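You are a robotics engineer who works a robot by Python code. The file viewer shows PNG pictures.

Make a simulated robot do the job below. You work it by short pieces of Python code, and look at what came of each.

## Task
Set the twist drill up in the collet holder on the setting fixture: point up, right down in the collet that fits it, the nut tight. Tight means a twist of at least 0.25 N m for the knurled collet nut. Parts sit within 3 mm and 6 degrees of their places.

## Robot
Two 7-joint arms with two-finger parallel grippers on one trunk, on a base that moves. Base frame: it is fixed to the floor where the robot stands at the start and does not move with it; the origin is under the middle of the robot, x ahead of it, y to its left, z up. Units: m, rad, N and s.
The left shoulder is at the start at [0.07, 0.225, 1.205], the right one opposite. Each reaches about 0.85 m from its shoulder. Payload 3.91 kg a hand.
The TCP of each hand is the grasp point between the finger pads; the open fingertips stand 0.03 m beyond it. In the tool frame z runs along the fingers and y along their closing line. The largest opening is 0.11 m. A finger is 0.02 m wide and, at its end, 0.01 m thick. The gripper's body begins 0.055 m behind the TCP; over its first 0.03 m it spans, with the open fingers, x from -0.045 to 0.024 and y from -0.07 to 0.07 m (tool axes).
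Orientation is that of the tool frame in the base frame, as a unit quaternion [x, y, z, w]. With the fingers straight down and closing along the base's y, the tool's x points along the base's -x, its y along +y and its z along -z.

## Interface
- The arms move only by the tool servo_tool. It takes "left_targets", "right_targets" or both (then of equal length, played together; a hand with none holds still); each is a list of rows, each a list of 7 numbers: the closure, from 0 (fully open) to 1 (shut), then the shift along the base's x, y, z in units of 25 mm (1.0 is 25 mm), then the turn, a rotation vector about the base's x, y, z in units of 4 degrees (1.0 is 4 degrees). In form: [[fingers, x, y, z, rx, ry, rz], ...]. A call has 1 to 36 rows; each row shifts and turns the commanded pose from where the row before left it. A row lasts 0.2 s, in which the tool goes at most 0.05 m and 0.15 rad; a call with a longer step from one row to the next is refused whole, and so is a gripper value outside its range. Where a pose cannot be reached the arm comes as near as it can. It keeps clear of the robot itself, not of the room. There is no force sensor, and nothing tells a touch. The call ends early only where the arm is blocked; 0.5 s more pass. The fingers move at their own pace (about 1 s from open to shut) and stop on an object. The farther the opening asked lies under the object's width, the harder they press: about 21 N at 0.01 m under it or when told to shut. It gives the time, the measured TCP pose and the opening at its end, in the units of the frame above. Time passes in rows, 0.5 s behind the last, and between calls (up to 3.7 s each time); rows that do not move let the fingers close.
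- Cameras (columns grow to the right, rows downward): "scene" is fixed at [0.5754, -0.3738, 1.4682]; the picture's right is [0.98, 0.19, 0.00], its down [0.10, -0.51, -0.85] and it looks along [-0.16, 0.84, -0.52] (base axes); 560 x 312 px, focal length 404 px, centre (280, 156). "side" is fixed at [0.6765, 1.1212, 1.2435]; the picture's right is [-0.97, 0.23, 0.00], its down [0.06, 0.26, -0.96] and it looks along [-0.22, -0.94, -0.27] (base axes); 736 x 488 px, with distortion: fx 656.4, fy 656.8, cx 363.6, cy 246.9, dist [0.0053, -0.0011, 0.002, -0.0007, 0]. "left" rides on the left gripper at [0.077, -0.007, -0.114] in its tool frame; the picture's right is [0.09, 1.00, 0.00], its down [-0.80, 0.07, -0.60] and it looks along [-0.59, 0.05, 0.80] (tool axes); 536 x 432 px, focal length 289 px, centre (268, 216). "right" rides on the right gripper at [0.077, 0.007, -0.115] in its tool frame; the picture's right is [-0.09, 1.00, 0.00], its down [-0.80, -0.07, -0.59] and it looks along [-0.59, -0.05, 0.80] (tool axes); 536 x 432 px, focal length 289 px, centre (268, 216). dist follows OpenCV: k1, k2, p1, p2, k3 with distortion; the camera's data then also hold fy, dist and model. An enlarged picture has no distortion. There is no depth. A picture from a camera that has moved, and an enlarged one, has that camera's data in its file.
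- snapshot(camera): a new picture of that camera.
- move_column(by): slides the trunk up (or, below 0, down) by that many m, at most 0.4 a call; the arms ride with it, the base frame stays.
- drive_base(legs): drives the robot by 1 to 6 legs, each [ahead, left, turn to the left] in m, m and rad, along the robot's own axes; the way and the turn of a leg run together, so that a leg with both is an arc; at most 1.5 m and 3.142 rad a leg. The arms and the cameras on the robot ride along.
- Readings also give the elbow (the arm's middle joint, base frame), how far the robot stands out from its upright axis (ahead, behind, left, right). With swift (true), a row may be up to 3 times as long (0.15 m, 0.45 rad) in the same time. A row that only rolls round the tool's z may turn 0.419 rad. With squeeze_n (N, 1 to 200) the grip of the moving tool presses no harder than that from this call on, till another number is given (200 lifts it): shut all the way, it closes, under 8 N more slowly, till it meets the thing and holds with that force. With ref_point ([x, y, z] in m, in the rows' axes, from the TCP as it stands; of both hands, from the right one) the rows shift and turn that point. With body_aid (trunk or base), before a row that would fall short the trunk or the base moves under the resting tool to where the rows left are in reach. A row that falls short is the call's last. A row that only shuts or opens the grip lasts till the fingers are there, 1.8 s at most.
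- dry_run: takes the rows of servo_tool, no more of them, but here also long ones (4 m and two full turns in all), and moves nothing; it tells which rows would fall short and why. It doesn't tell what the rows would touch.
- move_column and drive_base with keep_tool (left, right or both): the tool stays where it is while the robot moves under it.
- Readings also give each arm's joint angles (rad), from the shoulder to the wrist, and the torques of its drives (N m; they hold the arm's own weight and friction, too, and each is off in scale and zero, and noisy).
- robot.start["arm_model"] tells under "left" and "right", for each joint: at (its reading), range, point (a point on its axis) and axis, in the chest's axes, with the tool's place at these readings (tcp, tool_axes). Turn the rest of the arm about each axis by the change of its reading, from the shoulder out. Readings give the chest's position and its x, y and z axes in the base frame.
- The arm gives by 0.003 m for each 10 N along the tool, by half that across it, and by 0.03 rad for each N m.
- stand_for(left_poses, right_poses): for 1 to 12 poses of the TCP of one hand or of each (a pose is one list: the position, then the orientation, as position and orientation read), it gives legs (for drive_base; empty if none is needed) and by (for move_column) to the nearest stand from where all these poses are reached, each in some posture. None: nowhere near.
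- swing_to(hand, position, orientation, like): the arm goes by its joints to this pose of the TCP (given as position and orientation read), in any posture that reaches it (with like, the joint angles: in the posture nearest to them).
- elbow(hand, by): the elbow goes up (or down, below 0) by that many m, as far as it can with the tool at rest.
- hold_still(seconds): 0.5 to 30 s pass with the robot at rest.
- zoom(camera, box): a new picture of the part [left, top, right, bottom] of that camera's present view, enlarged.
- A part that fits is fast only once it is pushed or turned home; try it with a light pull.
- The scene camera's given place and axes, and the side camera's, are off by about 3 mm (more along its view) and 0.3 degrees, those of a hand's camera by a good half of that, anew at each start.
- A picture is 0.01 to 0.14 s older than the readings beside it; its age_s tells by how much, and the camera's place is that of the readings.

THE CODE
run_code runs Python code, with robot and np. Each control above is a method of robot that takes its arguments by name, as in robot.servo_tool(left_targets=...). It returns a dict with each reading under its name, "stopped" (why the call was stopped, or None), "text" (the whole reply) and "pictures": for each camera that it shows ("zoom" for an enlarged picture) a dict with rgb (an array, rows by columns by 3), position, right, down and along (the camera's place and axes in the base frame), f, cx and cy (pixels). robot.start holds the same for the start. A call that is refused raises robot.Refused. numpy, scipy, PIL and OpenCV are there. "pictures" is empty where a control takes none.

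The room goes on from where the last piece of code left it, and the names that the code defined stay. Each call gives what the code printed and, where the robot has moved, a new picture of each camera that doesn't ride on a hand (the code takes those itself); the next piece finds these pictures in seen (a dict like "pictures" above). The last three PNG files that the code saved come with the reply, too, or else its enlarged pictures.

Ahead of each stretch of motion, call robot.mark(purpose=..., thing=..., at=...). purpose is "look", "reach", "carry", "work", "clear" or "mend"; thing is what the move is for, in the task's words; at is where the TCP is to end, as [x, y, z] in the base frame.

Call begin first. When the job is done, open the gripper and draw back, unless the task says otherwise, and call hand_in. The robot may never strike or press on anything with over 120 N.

Request:
begin()

```text
The code runs in /workdir/runs/start0.
time_s: 0.0
left_position: [0.3396, 0.5124, 1.1155]
left_orientation: [0.0, 1.0, -0.001, 0.0]
left_opening: 0.1099
left_joint angles: [0.248, 2.217, -0.236, 1.819, -1.463, 0.618, 1.693]
left_joint torques: [6.78, 11.47, 6.33, -4.25, 0.05, 0.02, 0.23]
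left_elbow: [0.0468, 0.4682, 1.379]
right_position: [0.3029, 0.0574, 1.2258]
right_orientation: [0.0, 1.0, 0.0, 0.0]
right_opening: 0.1101
right_joint angles: [2.92, 0.117, -1.946, 1.861, -0.771, 1.208, -2.697]
right_joint torques: [6.65, 6.11, 2.4, -7.5, -0.03, 0.04, 0.0]
right_elbow: [0.1443, -0.2402, 1.4946]
trunk travel left (down, up): [-0.7, 0.24]
robot x, y, heading: [0.0033, -0.0005, -0.001]
stands out: [0.384, 0.265, 0.582, 0.306]
chest position: [0.0034, 0.0031, 1.2051]
chest axes: [[1.0, 0.0, -0.0023], [0.0, 1.0, -0.0022], [0.0023, 0.0022, 1.0]]
at 0 s; pictures: scene, side
```

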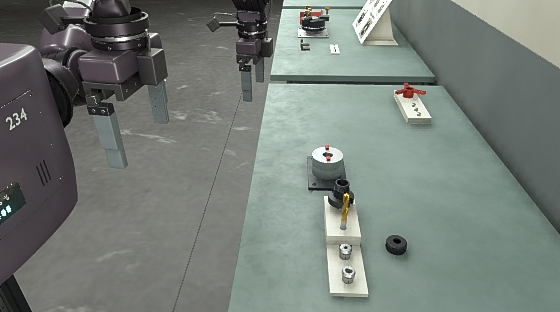

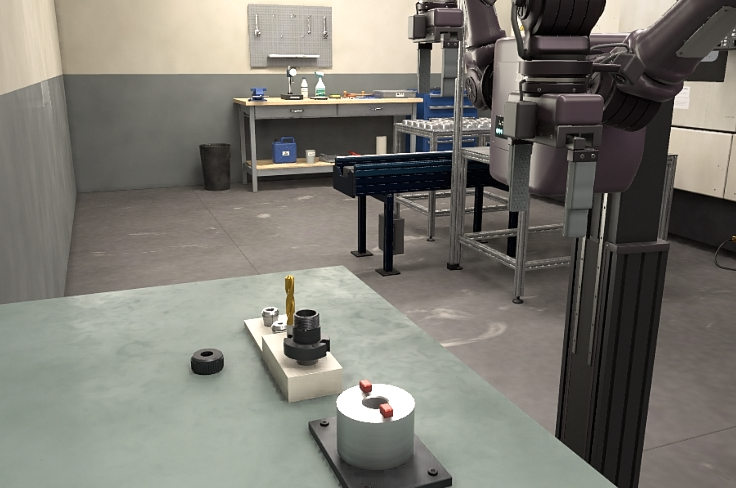

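```python
import numpy as np
from PIL import Image
print(robot.start.keys())
for k,v in robot.start['pictures'].items():
    print(k,{a:b for a,b in v.items() if a!='rgb'})
print(robot.start['arm_model'])
def save(p,name):
    Image.fromarray(p['rgb']).save(name)
Z={}
def zm(cam,box,name):
    r=robot.zoom(camera=cam,box=box)
    p=r['pictures']['zoom']; Z[name]=p; save(p,name+'.png')
    print(name,p['rgb'].shape,{a:b for a,b in p.items() if a!='rgb'})
    return p
zm('scene',[290,130,430,240],'s1')
zm('scene',[300,210,430,310],'s2')
zm('side',[230,260,370,410],'d1')
```

```text
dict_keys(['stopped', 'text', 'time_s', 'left_position', 'left_orientation', 'left_opening', 'left_joint angles', 'left_joint torques', 'left_elbow', 'right_position', 'right_orientation', 'right_opening', 'right_joint angles', 'right_joint torques', 'right_elbow', 'trunk travel left (down, up)', 'robot x, y, heading', 'stands out', 'chest position', 'chest axes', 'pictures', 'arm_model'])
scene {'position': array([ 0.5754, -0.3738,  1.4682]), 'right': array([0.9816, 0.1911, 0.    ]), 'down': array([ 0.1002, -0.5146, -0.8515]), 'along': array([-0.1627,  0.8358, -0.5243]), 'f': 403.6, 'cx': 280.0, 'cy': 156.0, 'age_s': 0.023}
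right {'position': array([0.2251, 0.0647, 1.34  ]), 'right': array([0.0882, 0.9961, 0.    ]), 'down': array([ 0.8015, -0.0711,  0.5938]), 'along': array([ 0.5915, -0.0524, -0.8046]), 'f': 288.9, 'cx': 268.0, 'cy': 216.0, 'age_s': 0.045}
left {'position': array([0.2614, 0.507 , 1.2294]), 'right': array([-8.780e-02,  9.961e-01,  2.000e-04]), 'down': array([0.8018, 0.0706, 0.5934]), 'along': array([ 0.5911,  0.0523, -0.8049]), 'f': 288.9, 'cx': 268.0, 'cy': 216.0, 'age_s': 0.026}
side {'position': array([0.6765, 1.1212, 1.2435]), 'right': array([-0.973 ,  0.2306,  0.    ]), 'down': array([ 0.0615,  0.2595, -0.9638]), 'along': array([-0.2223, -0.9378, -0.2667]), 'f': 656.4, 'cx': 363.6, 'cy': 246.9, 'fy': 656.8, 'dist': array([ 0.0053, -0.0011,  0.002 , -0.0007,  0.    ]), 'model': 'radial', 'age_s': 0.038}
{'left': {'at': [0.24766, 2.21727, -0.23527, 1.81846, -1.46241, 0.61802, 1.69367], 'range': [[-1.15192, 2.96706], [-0.40143, 2.56563], [-2.56563, 2.56563], [0.03491, 2.51327], [-1.46608, 1.46608], [-2.00713, 2.00713], [-3.00197, 3.00197]], 'point': [[0.0672, 0.1523, 0.0007], [0.0672, 0.2223, 0.0008], [0.0538, 0.294, 0.0535], [0.0423, 0.4642, 0.1777], [0.3277, 0.4634, 0.1651], [0.3332, 0.5068, 0.1042], [0.3334, 0.5069, 0.0492]], 'axis': [[0.0, -1.0, -0.0022], [0.9689, -0.0005, 0.2474], [0.149, -0.7969, -0.5854], [-0.0339, 0.5876, -0.8085], [-0.0978, -0.807, -0.5824], [-0.9925, 0.1225, -0.0031], [-0.0035, -0.0033, 1.0]], 'slides': [False, False, False, False, False, False, False], 'tcp': [0.3339, 0.5074, -0.0858], 'tool_axes': [[-1.0, 0.0, -0.0035], [0.0, 1.0, 0.0033], [0.0035, 0.0033, -1.0]]}, 'right': {'at': [2.91994, 0.11659, -1.94691, 1.86087, -0.77213, 1.20794, -2.69584], 'range': [[-1.15192, 2.96706], [-0.40143, 2.56563], [-2.56563, 2.56563], [0.03491, 2.51327], [-1.46608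, 1.46608], [-2.00713, 2.00713], [-3.00197, 3.00197]], 'point': [[0.0672, -0.1577, 0.0], [0.0672, -0.2277, -0.0002], [0.0867, -0.2384, 0.0871], [0.1397, -0.2448, 0.2911], [0.2328, 0.0202, 0.2385], [0.2961, 0.0505, 0.2122], [0.2963, 0.0506, 0.1572]], 'axis': [[0.0, -1.0, -0.0022], [0.976, 0.0005, -0.2177], [0.2162, -0.1185, 0.9691], [-0.8985, 0.3642, 0.245], [0.3164, 0.1506, 0.9366], [-0.4314, 0.9021, 0.0007], [0.004, 0.0027, -1.0]], 'slides': [False, False, False, False, False, False, False], 'tcp': [0.2969, 0.051, 0.0222], 'tool_axes': [[-1.0, -0.0003, -0.004], [-0.0003, 1.0, 0.0027], [0.004, 0.0027, -1.0]]}}
s1 (312, 560, 3) {'position': array([ 0.5754, -0.3738,  1.4682]), 'right': array([0.9816, 0.1911, 0.    ]), 'down': array([ 0.1002, -0.5146, -0.8515]), 'along': array([-0.1627,  0.8358, -0.5243]), 'f': 1144.9, 'cx': 53.1, 'cy': 73.7, 'age_s': 0.023}
s2 (312, 560, 3) {'position': array([ 0.5754, -0.3738,  1.4682]), 'right': array([0.9816, 0.1911, 0.    ]), 'down': array([ 0.1002, -0.5146, -0.8515]), 'along': array([-0.1627,  0.8358, -0.5243]), 'f': 1259.4, 'cx': 14.8, 'cy': -168.5, 'age_s': 0.023}
d1 (486, 736, 3) {'position': array([0.6765, 1.1212, 1.2435]), 'right': array([-0.973 ,  0.2306,  0.    ]), 'down': array([ 0.0615,  0.2595, -0.9638]), 'along': array([-0.2223, -0.9378, -0.2667]), 'f': 2132.2, 'cx': 574.2, 'cy': -42.3, 'age_s': 0.038}
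at 0 s; pictures: s1.png, s2.png, d1.png
```

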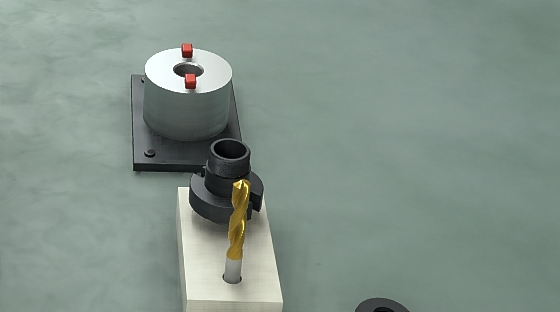

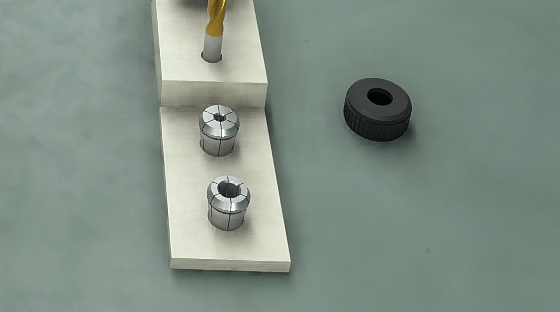

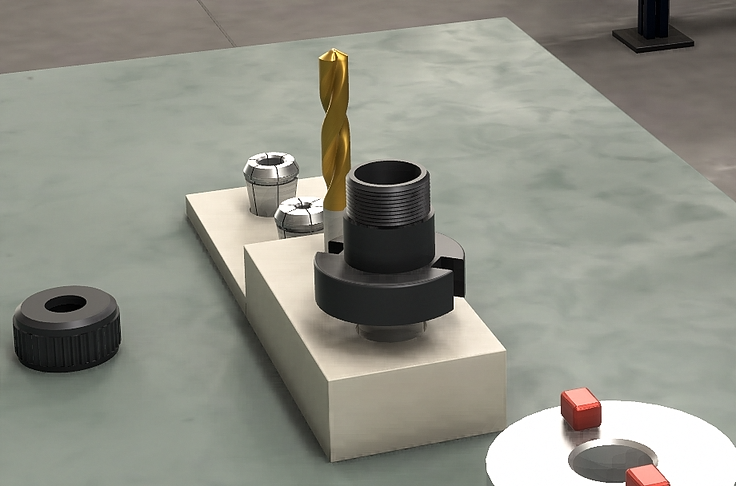

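```python
zm('scene',[281,140,375,192],'s_fix')
zm('scene',[296,175,390,227],'s_hold')
zm('scene',[320,230,414,290],'s_col')
```

```text
s_fix (312, 560, 3) {'position': array([ 0.5754, -0.3738,  1.4682]), 'right': array([0.9816, 0.1911, 0.    ]), 'down': array([ 0.1002, -0.5146, -0.8515]), 'along': array([-0.1627,  0.8358, -0.5243]), 'f': 2404.7, 'cx': -6.0, 'cy': 96.4, 'age_s': 0.023}
s_hold (312, 560, 3) {'position': array([ 0.5754, -0.3738,  1.4682]), 'right': array([0.9816, 0.1911, 0.    ]), 'down': array([ 0.1002, -0.5146, -0.8515]), 'along': array([-0.1627,  0.8358, -0.5243]), 'f': 2404.7, 'cx': -95.3, 'cy': -112.1, 'age_s': 0.023}
s_col (312, 560, 3) {'position': array([ 0.5754, -0.3738,  1.4682]), 'right': array([0.9816, 0.1911, 0.    ]), 'down': array([ 0.1002, -0.5146, -0.8515]), 'along': array([-0.1627,  0.8358, -0.5243]), 'f': 2098.9, 'cx': -172.4, 'cy': -384.8, 'age_s': 0.023}
at 0 s; pictures: s_fix.png, s_hold.png, s_col.png
```

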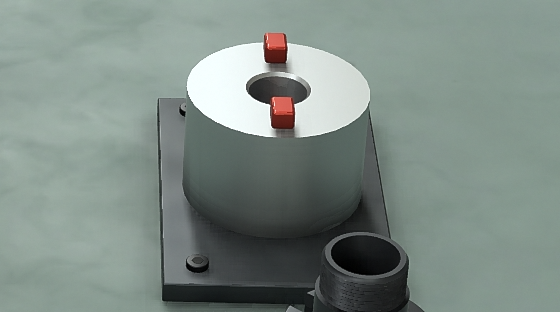

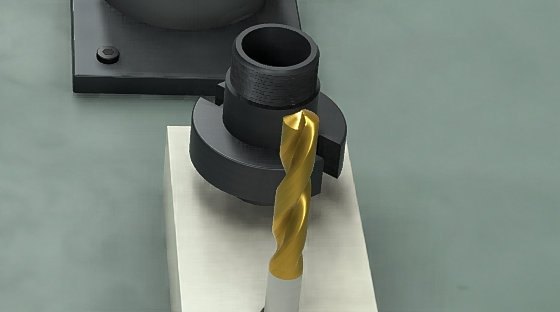

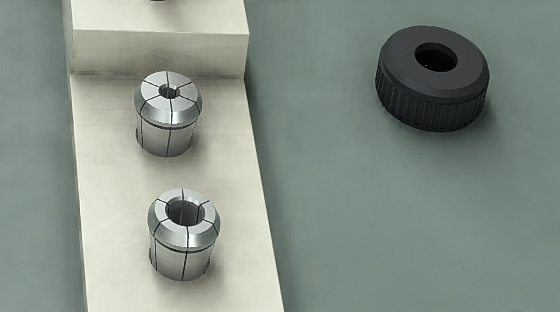

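```python
zm('side',[300,370,460,488],'d_fix')
zm('side',[245,295,368,377],'d_hold')
zm('side',[180,270,320,380],'d_col')
```

```text
d_fix (486, 736, 3) {'position': array([0.6765, 1.1212, 1.2435]), 'right': array([-0.973 ,  0.2306,  0.    ]), 'down': array([ 0.0615,  0.2595, -0.9638]), 'along': array([-0.2223, -0.9378, -0.2667]), 'f': 2718.4, 'cx': 299.9, 'cy': -508.8, 'age_s': 0.038}
d_hold (486, 736, 3) {'position': array([0.6765, 1.1212, 1.2435]), 'right': array([-0.973 ,  0.2306,  0.    ]), 'down': array([ 0.0615,  0.2595, -0.9638]), 'along': array([-0.2223, -0.9378, -0.2667]), 'f': 3898.6, 'cx': 706.7, 'cy': -285.1, 'age_s': 0.038}
d_col (486, 736, 3) {'position': array([0.6765, 1.1212, 1.2435]), 'right': array([-0.973 ,  0.2306,  0.    ]), 'down': array([ 0.0615,  0.2595, -0.9638]), 'along': array([-0.2223, -0.9378, -0.2667]), 'f': 2906.5, 'cx': 870.4, 'cy': -101.8, 'age_s': 0.038}
at 0 s; pictures: d_fix.png, d_hold.png, d_col.png
```

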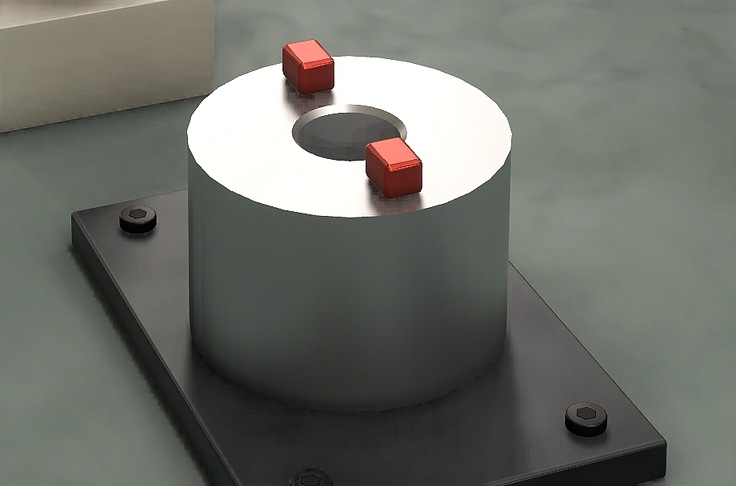

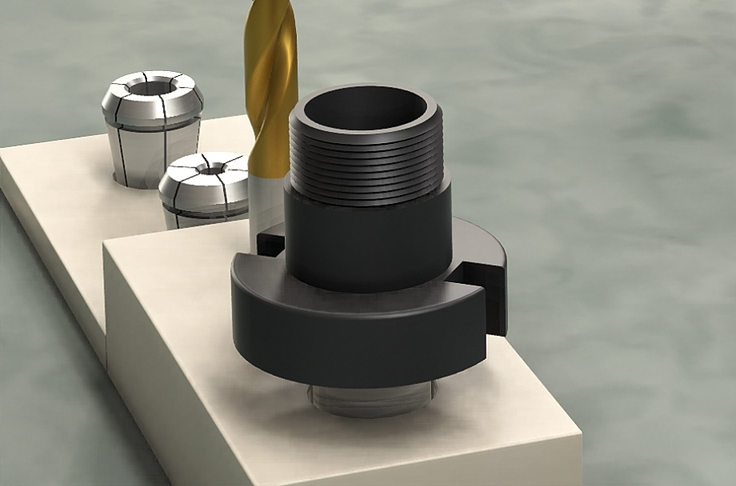

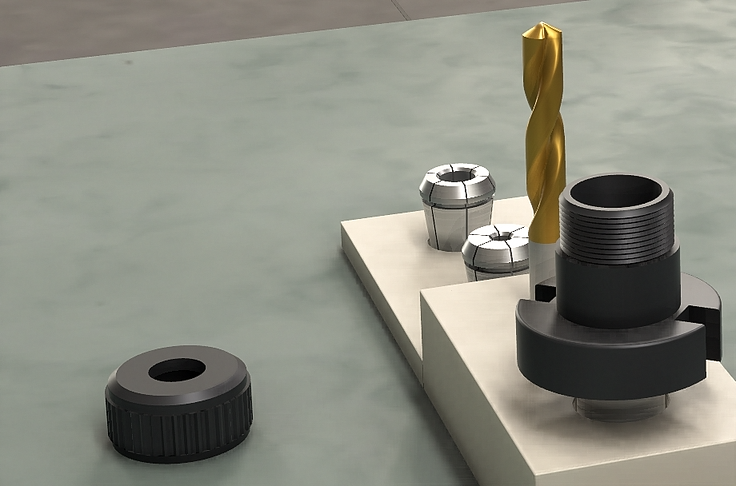

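```python
for c in ['left','right']:
    p=robot.snapshot(camera=c)['pictures'][c]; Z[c+'0']=p; save(p,c+'0.png')
zm('scene',[280,0,460,130],'s_far')
```

```text
s_far (312, 560, 3) {'position': array([ 0.5754, -0.3738,  1.4682]), 'right': array([0.9816, 0.1911, 0.    ]), 'down': array([ 0.1002, -0.5146, -0.8515]), 'along': array([-0.1627,  0.8358, -0.5243]), 'f': 968.7, 'cx': 64.0, 'cy': 374.4, 'age_s': 0.023}
at 0 s; pictures: left0.png, right0.png, s_far.png
```

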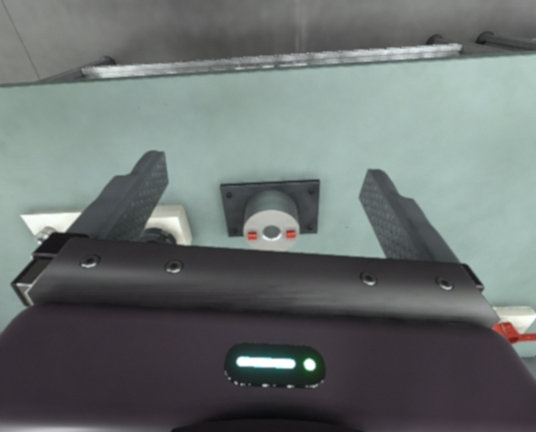

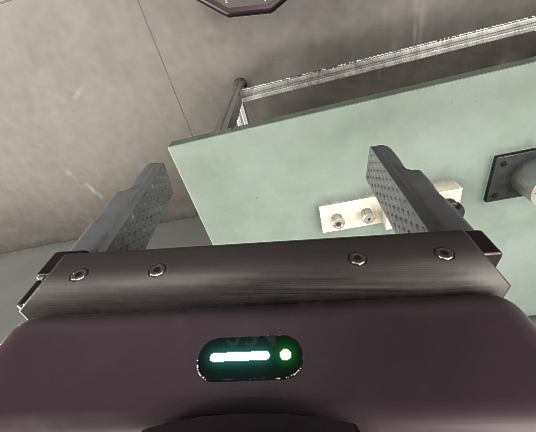

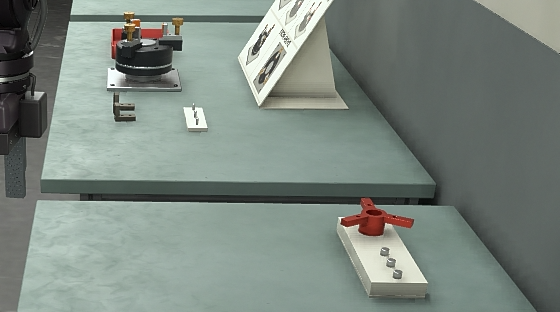

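```python
def ray(p,u,v):
    d=p['along']+p['right']*(u-p['cx'])/p['f']+p['down']*(v-p['cy'])/p.get('fy',p['f'])
    return np.array(p['position']),d/np.linalg.norm(d)
def tri(*obs):
    A=np.zeros((3,3));b=np.zeros(3);R=[]
    for p,u,v in obs:
        o,d=ray(p,u,v);M=np.eye(3)-np.outer(d,d);A+=M;b+=M@o;R.append((o,M))
    x=np.linalg.solve(A,b)
    return x,[round(float(np.linalg.norm(M@(x-o))),4) for o,M in R]
def onz(p,u,v,z):
    o,d=ray(p,u,v);return o+d*(z-o[2])/d[2]
def proj(p,X):
    X=np.asarray(X)-p['position'];z=X@p['along']
    return np.stack([p['cx']+p['f']*(X@p['right'])/z,p['cy']+p.get('fy',p['f'])*(X@p['down'])/z],-1)
np.set_printoptions(precision=4,suppress=True,linewidth=150)
print('fix top',tri((Z['s_fix'],278.5,89),(Z['d_fix'],350,132)))
print('key far(+y)',tri((Z['s_fix'],275.5,38),(Z['d_fix'],394,151)))
print('key near',tri((Z['s_fix'],283,103),(Z['d_fix'],308,51)))
print('holder top',tri((Z['s_hold'],277,47),(Z['d_hold'],366,110)))
print('drill tip',tri((Z['s_hold'],301,112),(Z['d_col'],542,22)))
print('col big',tri((Z['s_col'],185,210),(Z['d_col'],457,175)))
print('col small',tri((Z['s_col'],168,91),(Z['d_col'],502,236)))
print('nut',tri((Z['s_col'],435,57),(Z['d_col'],177,369)))
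print('rack corner', tri((Z['s2'],290,262),(Z['d_col'],341,222)))
print('rack corner', tri((Z['s2'],266,82),(Z['d_col'],420,290)))
print('rack corner', tri((Z['s_hold'],167,126),(Z['d1'],506,350)))
print('left0',proj(Z['left0'],tri((Z['s_fix'],278.5,89),(Z['d_fix'],350,132))[0]))
```

```text
fix top (array([0.5258, 0.5394, 0.9142]), [0.0002, 0.0002])
key far(+y) (array([0.5218, 0.5672, 0.9237]), [0.0007, 0.0007])
key near (array([0.5298, 0.5129, 0.9234]), [0.0004, 0.0004])
holder top (array([0.5712, 0.3692, 0.9493]), [0.0005, 0.0005])
drill tip (array([0.5817, 0.294 , 0.9763]), [0.0005, 0.0005])
col big (array([0.5995, 0.1763, 0.8854]), [0.0009, 0.0009])
col small (array([0.5904, 0.2356, 0.8855]), [0.0007, 0.0007])
nut (array([0.6948, 0.2881, 0.8732]), [0.001, 0.001])
rack corner (array([0.6384, 0.1487, 0.861 ]), [0.001, 0.001])
rack corner (array([0.6197, 0.2742, 0.8856]), [0.0002, 0.0002])
rack corner (array([0.5316, 0.3976, 0.8855]), [0.0001, 0.0001])
left0 [274.3356 235.1003]
at 0 s; pictures: none, as the robot has not moved
```

```python
import cv2
from scipy.optimize import least_squares
from scipy.ndimage import map_coordinates, gaussian_filter
from scipy.spatial.transform import Rotation as Rot
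def circ(c,r,n=90,a0=0,a1=2*np.pi):
    t=np.linspace(a0,a1,n);return np.c_[c[0]+r*np.cos(t),c[1]+r*np.sin(t),np.full(n,c[2])]
def view(p,name,curves=(),box=None,s=2,gamma=1.0,grid=0,pts=()):
    im=p['rgb']
    if box is None: box=[0,0,im.shape[1],im.shape[0]]
    l,t,r,b=box
    im=((im[t:b,l:r]/255.)**gamma*255).astype(np.uint8)
    im=cv2.resize(im,None,fx=s,fy=s,interpolation=cv2.INTER_CUBIC)
    im=np.ascontiguousarray(im)
    for k,c in enumerate(curves):
        q=(proj(p,c)-[l,t])*s-0.5
        col=[(255,0,0),(0,255,0),(0,128,255),(255,0,255),(255,255,0)][k%5]
        for a in q: cv2.circle(im,(int(round(a[0]*16)),int(round(a[1]*16))),14,col,-1,cv2.LINE_AA,4)
    for a in pts:
        a=(np.array(a)-[l,t])*s-0.5
        cv2.circle(im,(int(round(a[0]*16)),int(round(a[1]*16))),14,(0,255,255),-1,cv2.LINE_AA,4)
    if grid:
        for u in range((l//grid+1)*grid,r,grid):
            cv2.line(im,(int((u-l)*s),0),(int((u-l)*s),8),(255,255,0),1);cv2.putText(im,str(u),(int((u-l)*s)-12,20),0,0.35,(255,255,0),1)
        for v in range((t//grid+1)*grid,b,grid):
            cv2.line(im,(0,int((v-t)*s)),(8,int((v-t)*s)),(255,255,0),1);cv2.putText(im,str(v),(10,int((v-t)*s)+4),0,0.35,(255,255,0),1)
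    if name: Image.fromarray(im).save(name)
    return im
def width(p,u0,u1,v,X):
    z=(np.array(X)-p['position'])@p['along']
    c=np.hypot(1,((u0+u1)/2-p['cx'])/p['f'])
    return (u1-u0)*z/p['f']/c
H=np.array([0.5712,0.3692,0.9493]);F=np.array([0.5258,0.5394,0.9142])
print('thread',width(Z['d_hold'],289,443,130,H),'bore',width(Z['d_hold'],303,427,110,H),'body',width(Z['d_hold'],285,452,220,H-[0,0,.02]),'flange',width(Z['d_hold'],231,508,280,H-[0,0,.04]),'shank',width(Z['d_hold'],310,434,395,H-[0,0,.06]))
print('fix',width(Z['d_fix'],188,512,130,F),'bore',width(Z['d_fix'],292,407,130,F),width(Z['d_fix'],299,400,130,F))
print('drill',width(Z['d_col'],522,563,50,[0.5817,0.294,0.97]),width(Z['s_hold'],268,301,290,[0.5817,0.294,0.9]))
print('big',width(Z['d_hold'],101,204,100,[0.5995,0.1763,0.8854]),width(Z['d_hold'],125,179,100,[0.5995,0.1763,0.8854]),width(Z['s_col'],165,205,100,[0.5995,0.1763,0.8854]))
print('small',width(Z['s_col'],134,202,100,[0.5904,0.2356,0.8855]),width(Z['s_col'],158,178,100,[0.5904,0.2356,0.8855]))
print('nut',width(Z['d_col'],105,252,100,[0.6948,0.2881,0.8632]),width(Z['d_col'],148,206,100,[0.6948,0.2881,0.8732]))
view(Z['d_hold'],'a.png',box=[200,60,540,440],s=3,gamma=0.55,grid=20)
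view(Z['s_hold'],'b.png',box=[160,0,380,230],s=4,gamma=0.55,grid=20)
view(Z['d_col'],'c.png',box=[80,320,280,480],s=4,gamma=0.55,grid=20)
```

```text
thread 0.03176037846982733 bore 0.025572722037309537 body 0.03467098969726992 flange 0.057887013906434956 shank 0.02608377468112793
fix 0.07947722405385868 bore 0.02820960365475055 0.02477539103591135
drill 0.012191832468231875 0.01159000954656079
big 0.02612407209701593 0.013695870611507557 0.014304831550540013
small 0.025980793698290358 0.007641409911261868
nut 0.043230278927853936 0.017003091891288596
at 0 s; pictures: a.png, b.png, c.png
```

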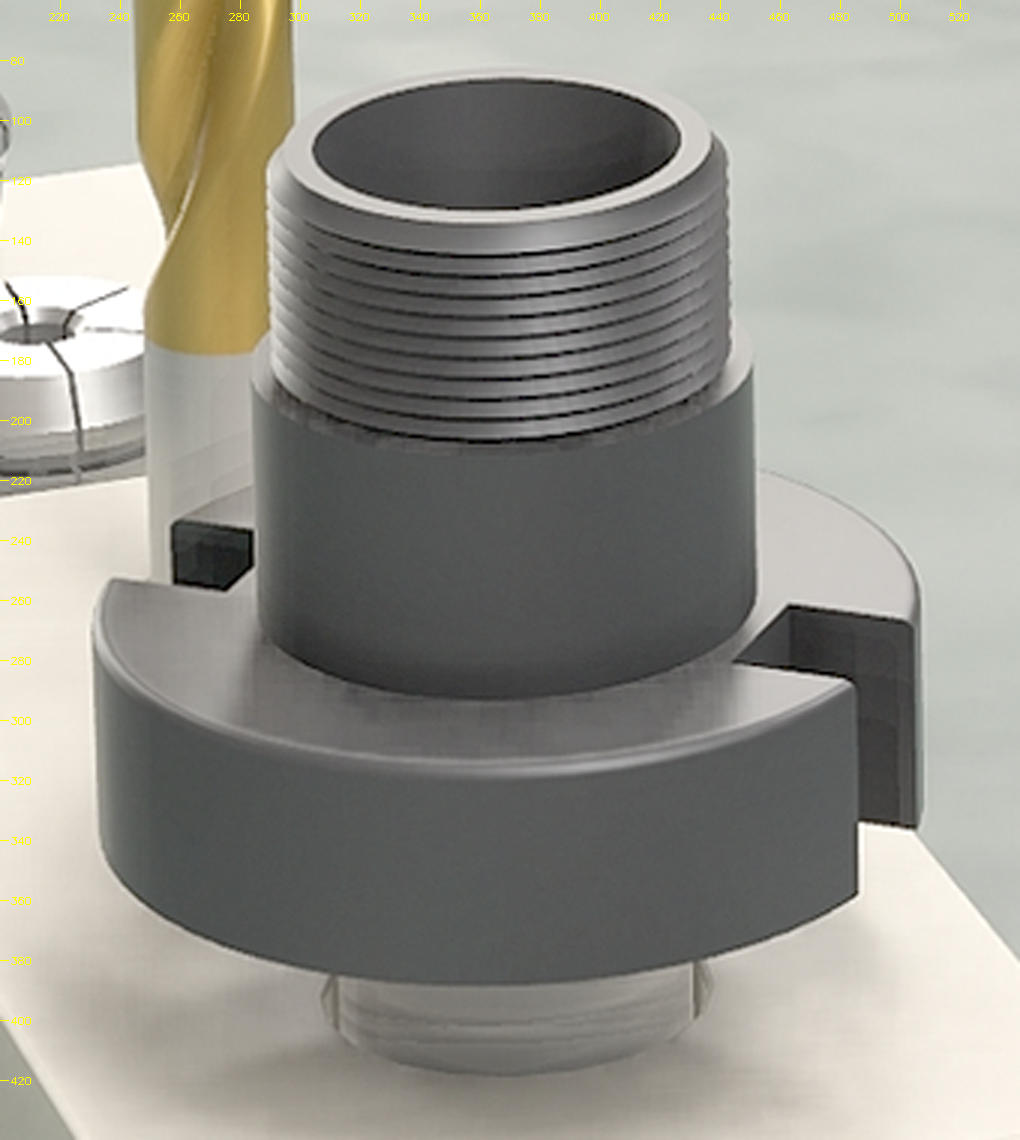

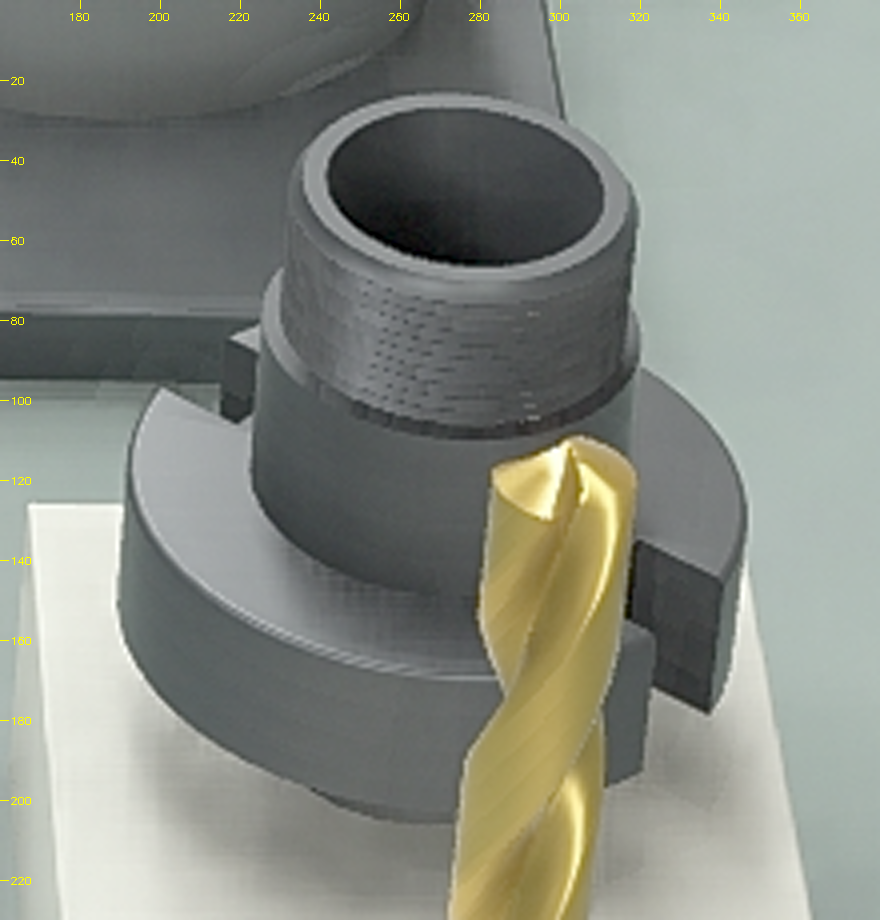

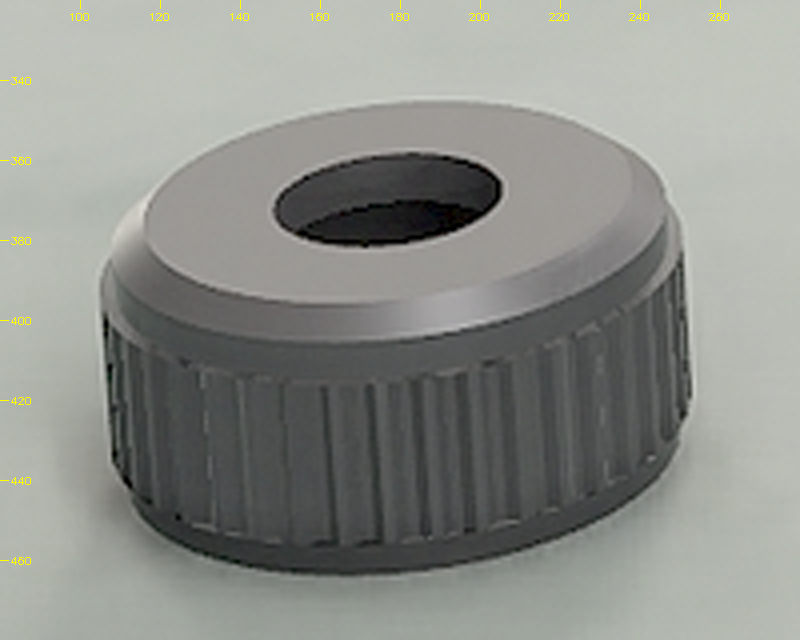

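```python
def oncyl(p,u,v,c,r,far=False):
    o,d=ray(p,u,v);a=d[:2]@d[:2];e=o[:2]-np.array(c[:2]);b=e@d[:2];cc=e@e-r*r
    D=np.sqrt(max(b*b-a*cc,0));t=(-b+(D if far else -D))/a
    return o+t*d
p=Z['d_hold']
print('thread bottom',oncyl(p,366,207,H,.016),'body bottom',oncyl(p,366,292,H,.0175),'flange top',oncyl(p,366,317,H,.029),'flange bot',oncyl(p,366,387,H,.029),'rack',oncyl(p,370,418,H,.0125))
zf=oncyl(p,366,292,H,.0175)[2]
for nm,pp,uv in [('d',p,[(238,253),(258,233),(485,286),(504,267),(445,280),(463,261)]),('s',Z['s_hold'],[(201,97),(217.5,84),(323,158.5),(340.5,144)])]:
    P=np.array([onz(pp,u,v,zf) for u,v in uv]);print(nm,P-H)
    m0=(P[0]+P[1])/2;m1=(P[2]+P[3])/2
    print('slot w',np.linalg.norm(P[0]-P[1]),np.linalg.norm(P[2]-P[3]),'ang',np.degrees(np.arctan2(*(m1-m0)[1::-1])))
N=np.array([0.6948,0.2881,0.8732])
p=Z['d_col']
print('nut bottom',oncyl(p,175,463.5,N,.0205),'knurl top',oncyl(p,175,415,N,.0215),'knurl bot',oncyl(p,175,455,N,.0215))
C=np.array([0.5995,0.1763,0.8854])
view(Z['d_hold'],'a.png',box=[80,50,260,230],s=5,gamma=0.9,grid=20)
view(Z['s_col'],'b.png',box=[110,170,260,300],s=6,gamma=0.9,grid=20)
view(Z['d_fix'],'c.png',box=[260,20,450,220],s=5,gamma=0.9,grid=20)
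```

```text
thread bottom [0.5735 0.385  0.9345] body bottom [0.5741 0.3865 0.9164] flange top [0.5758 0.3978 0.916 ] flange bot [0.5762 0.3978 0.9006] rack [0.5732 0.3815 0.8858]
d [[ 0.0261 -0.0088 -0.0329]
 [ 0.0207 -0.0184 -0.0329]
 [-0.0214  0.0199 -0.0329]
 [-0.0269  0.0113 -0.0329]
 [-0.0139  0.015  -0.0329]
 [-0.0192  0.0062 -0.0329]]
slot w 0.01105394961711744 0.01028018258408425 ang 148.43262830333683
s [[-0.0263  0.0082 -0.0329]
 [-0.0207  0.0179 -0.0329]
 [ 0.0214 -0.0212 -0.0329]
 [ 0.0274 -0.0112 -0.0329]]
slot w 0.011098466896017494 0.011717268037889951 ang -31.40555824183478
nut bottom [0.6959 0.3086 0.8519] knurl top [0.6949 0.3096 0.868 ] knurl bot [0.6957 0.3096 0.8552]
at 0 s; pictures: a.png, b.png, c.png
```

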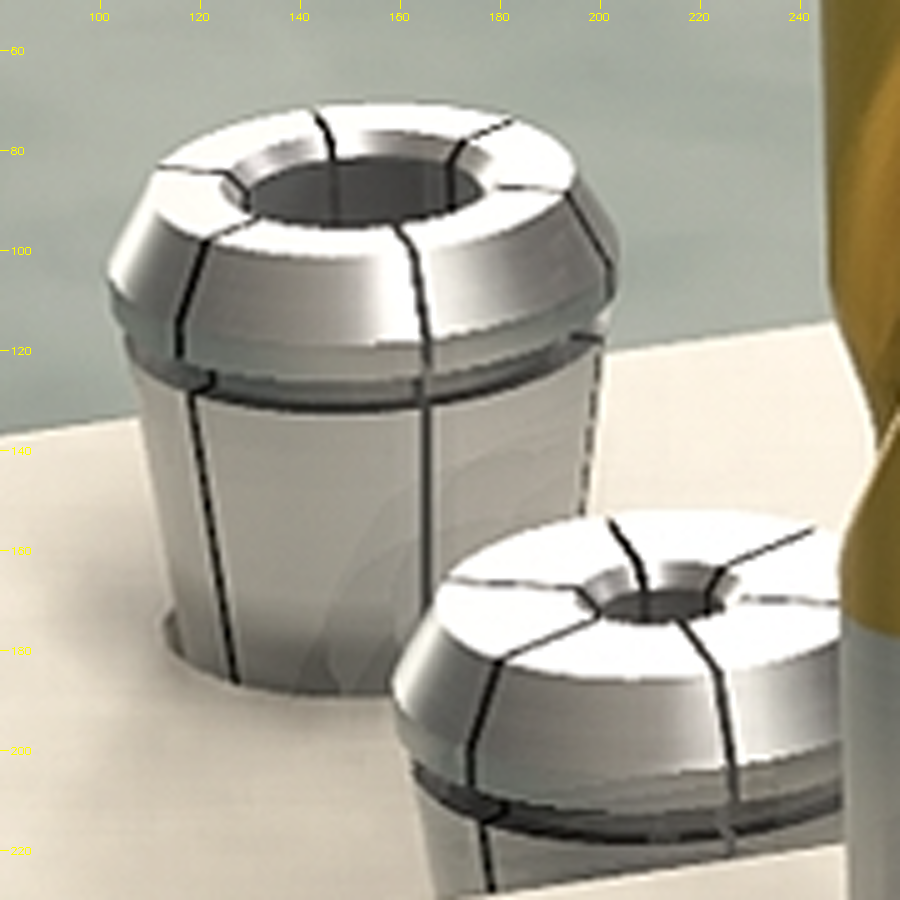

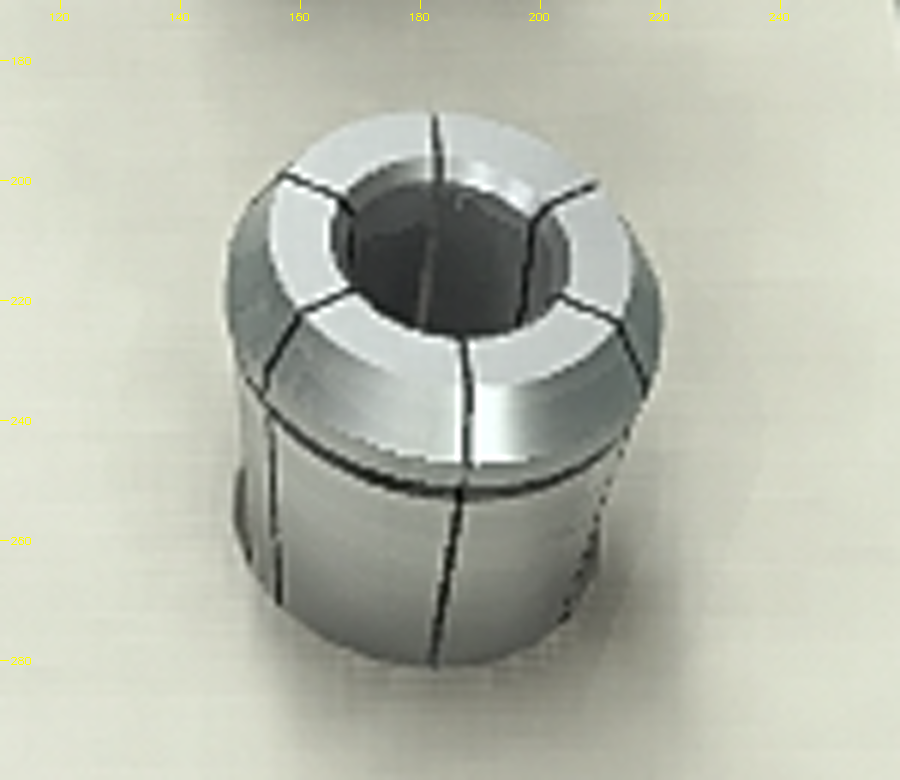

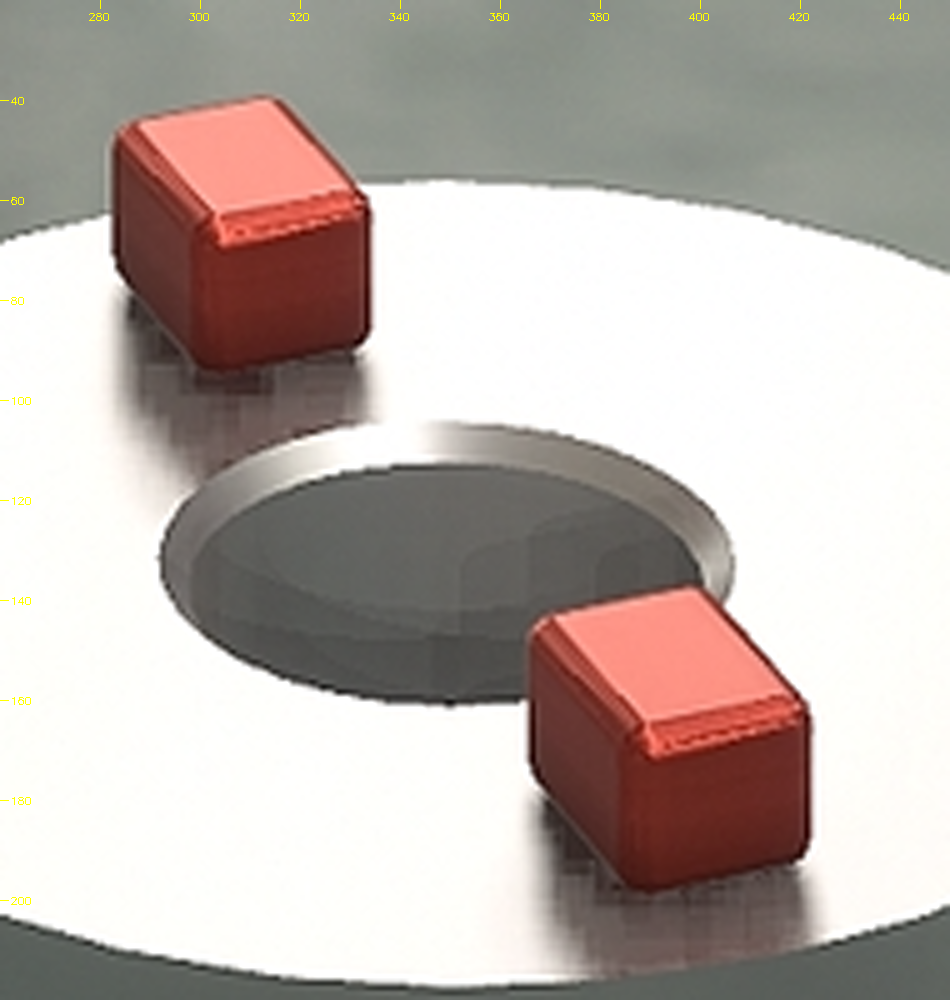

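```python
def zm(cam,box,name,sv=True):
    r=robot.zoom(camera=cam,box=[int(b) for b in box])
    p=r['pictures']['zoom']; Z[name]=p
    h='right' if cam=='right' else 'left'
    if h+'_position' in r:
        p['tcp']=np.array(r[h+'_position']);p['q']=np.array(r[h+'_orientation']);p['open']=r[h+'_opening']
    if sv: save(p,name+'.png')
    return p
r=robot.zoom(camera='left',box=[100,130,200,210]);print(r['text'],r.keys())
pl=zm('left',[100,135,200,215],'l_f1',False)
pr=zm('left',[335,150,435,230],'l_f2',False)
pf=zm('left',[212,170,332,266],'l_fix',False)
def tips(p,tcp,q,op):
    R=Rot.from_quat(q).as_matrix();out=[]
    for s in(-1,1):
        y=s*op/2
        L=[[x,y,0.03] for x in np.linspace(-.01,.01,11)]+[[x,y,z] for x in(-.01,.01) for z in np.linspace(0.03,0,16)]+[[.01,y+s*t,.03] for t in np.linspace(0,.01,6)]
        out.append(np.array(L)@R.T+tcp)
    return out
s=robot.start
T=tips(pl,np.array(s['left_position']),s['left_orientation'],s['left_opening'])
view(pl,'a.png',T,s=2,gamma=.7,grid=40);view(pr,'b.png',T,s=2,gamma=.7,grid=40)
view(pf,'c.png',[circ(F,.04),circ(F,.014,40)],s=2,grid=40)
```

```text
5.36 times; it has an f, cx and cy of its own dict_keys(['stopped', 'text', '5.36 times; it has an f, cx and cy of its own', 'pictures'])
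at 0 s; pictures: a.png, b.png, c.png
```

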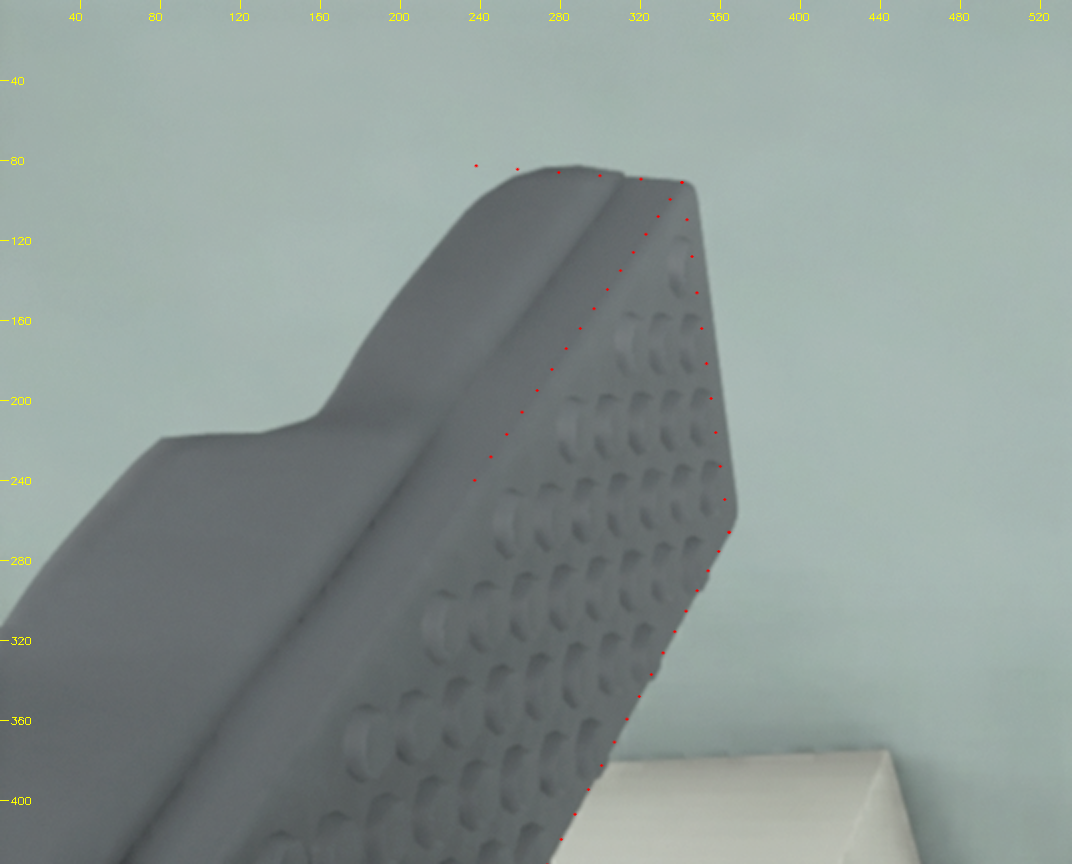

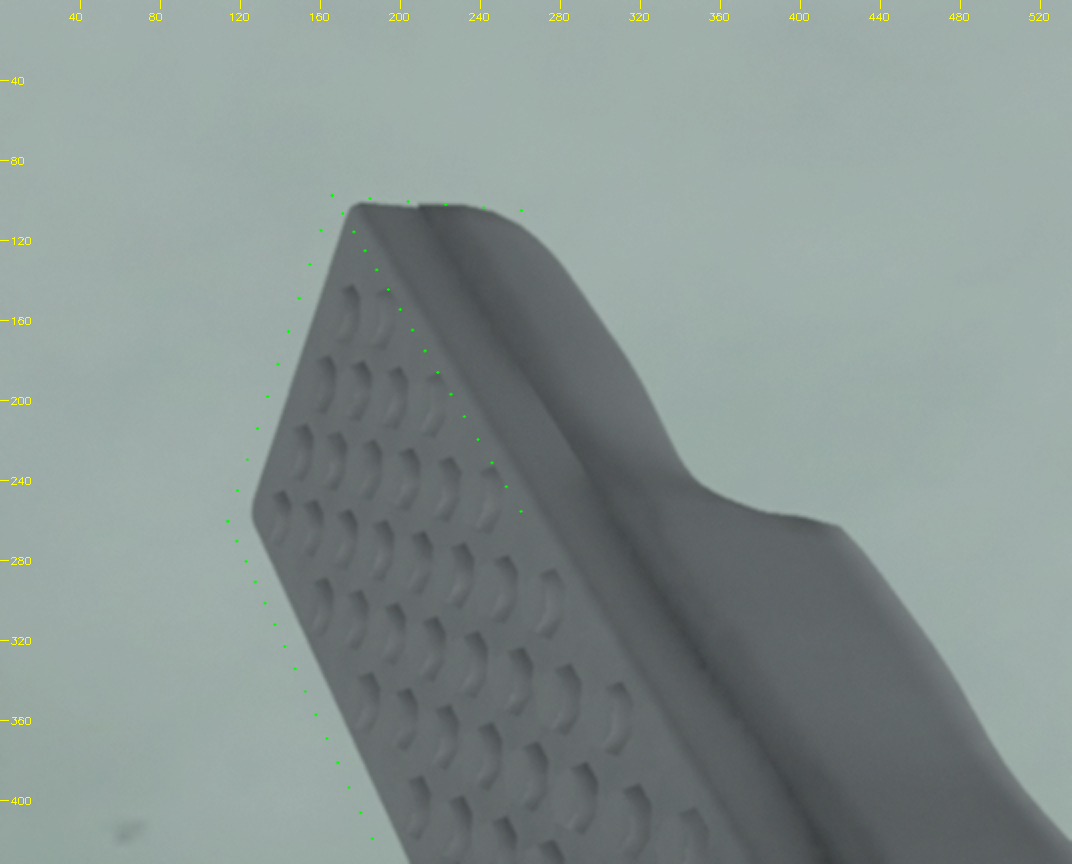

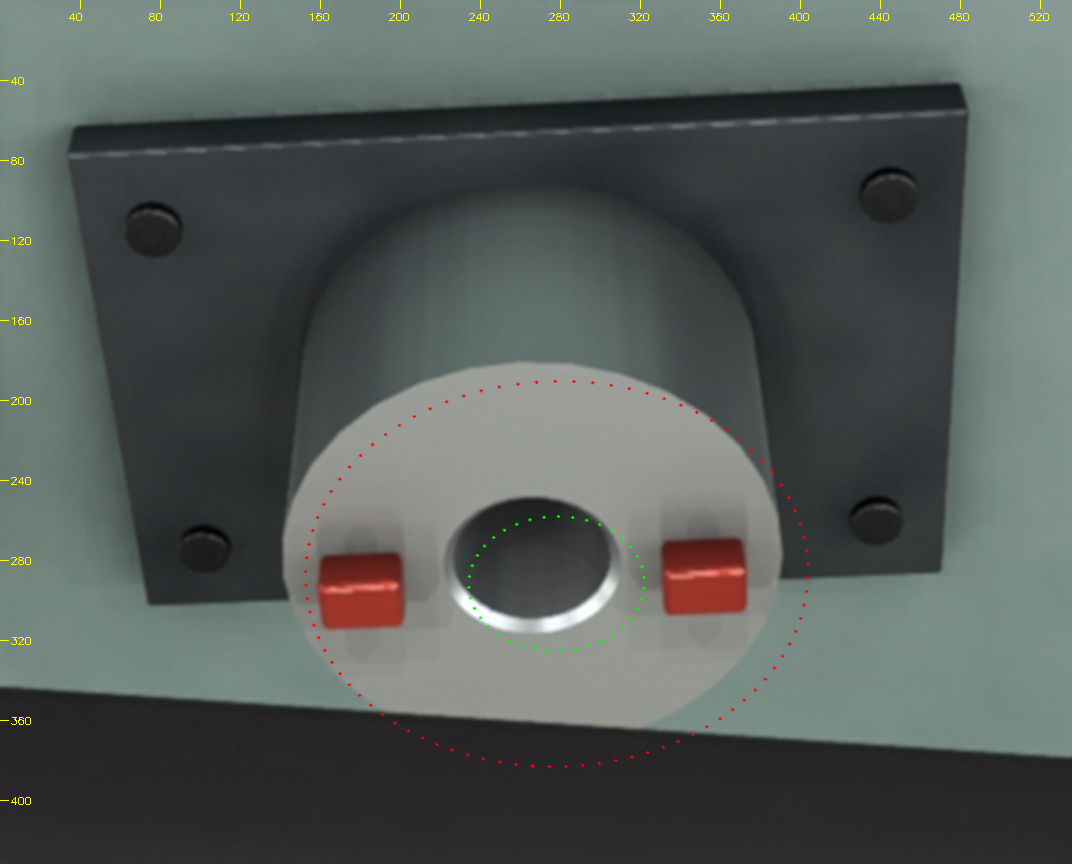

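```python
R0=Rot.from_quat([0,1,0,0])
def Ry(yaw,tilt=0):
    return Rot.from_euler('z',yaw,degrees=True)*R0*Rot.from_euler('y',tilt,degrees=True)
def pose(p,yaw,tilt=0): return list(map(float,p))+list(map(float,Ry(yaw,tilt).as_quat()))
PP=[pose([.571,.367,.95],25),pose([.571,.367,1.06],25),pose([.524,.536,1.04],-25),pose([.524,.536,.964],-25),pose([.598,.174,.905],0),pose([.693,.286,.886],0),pose([.693,.286,.98],0),pose([.58,.292,1.08],0),pose([.524,.536,1.13],0),pose([.524,.536,.99],120),pose([.524,.536,.99],-120)]
r=robot.stand_for(left_poses=PP);print(r['text'])
cmd={'p':np.array(robot.start['left_position']),'R':R0,'g':0.0}
def rows_to(p0,Ra,wps):
    rows=[]
    for p,R in wps:
        rows.append([0.]+list((np.array(p)-p0)/.025)+list((R*Ra.inv()).as_rotvec(degrees=True)/4));p0=np.array(p);Ra=R
    return [[float(x) for x in r] for r in rows]
W=[(q[:3],Rot.from_quat(q[3:])) for q in [PP[1],PP[0],PP[1],PP[2],PP[3],PP[2],PP[4],PP[8],PP[6],PP[5],PP[6],PP[8]]]
r=robot.dry_run(left_targets=rows_to(cmd['p'],R0,W));print(r['text'])
print(r.keys())
```

```text
legs: [[0.15, 0.0, 0.0]]
by: 0.0
left hand would fall short: row 7, 8, 9, 10, 11, 12 (row 7: joint 1, 2 at its end (1 is at the shoulder); short by 0.112 m and 0.122 rad; another posture of the arm reaches the last pose; with body_aid the robot looks for a place from which the rows are in reach)
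dict_keys(['stopped', 'text', 'left hand would fall short', 'pictures'])
at 0 s; pictures: scene, side
```

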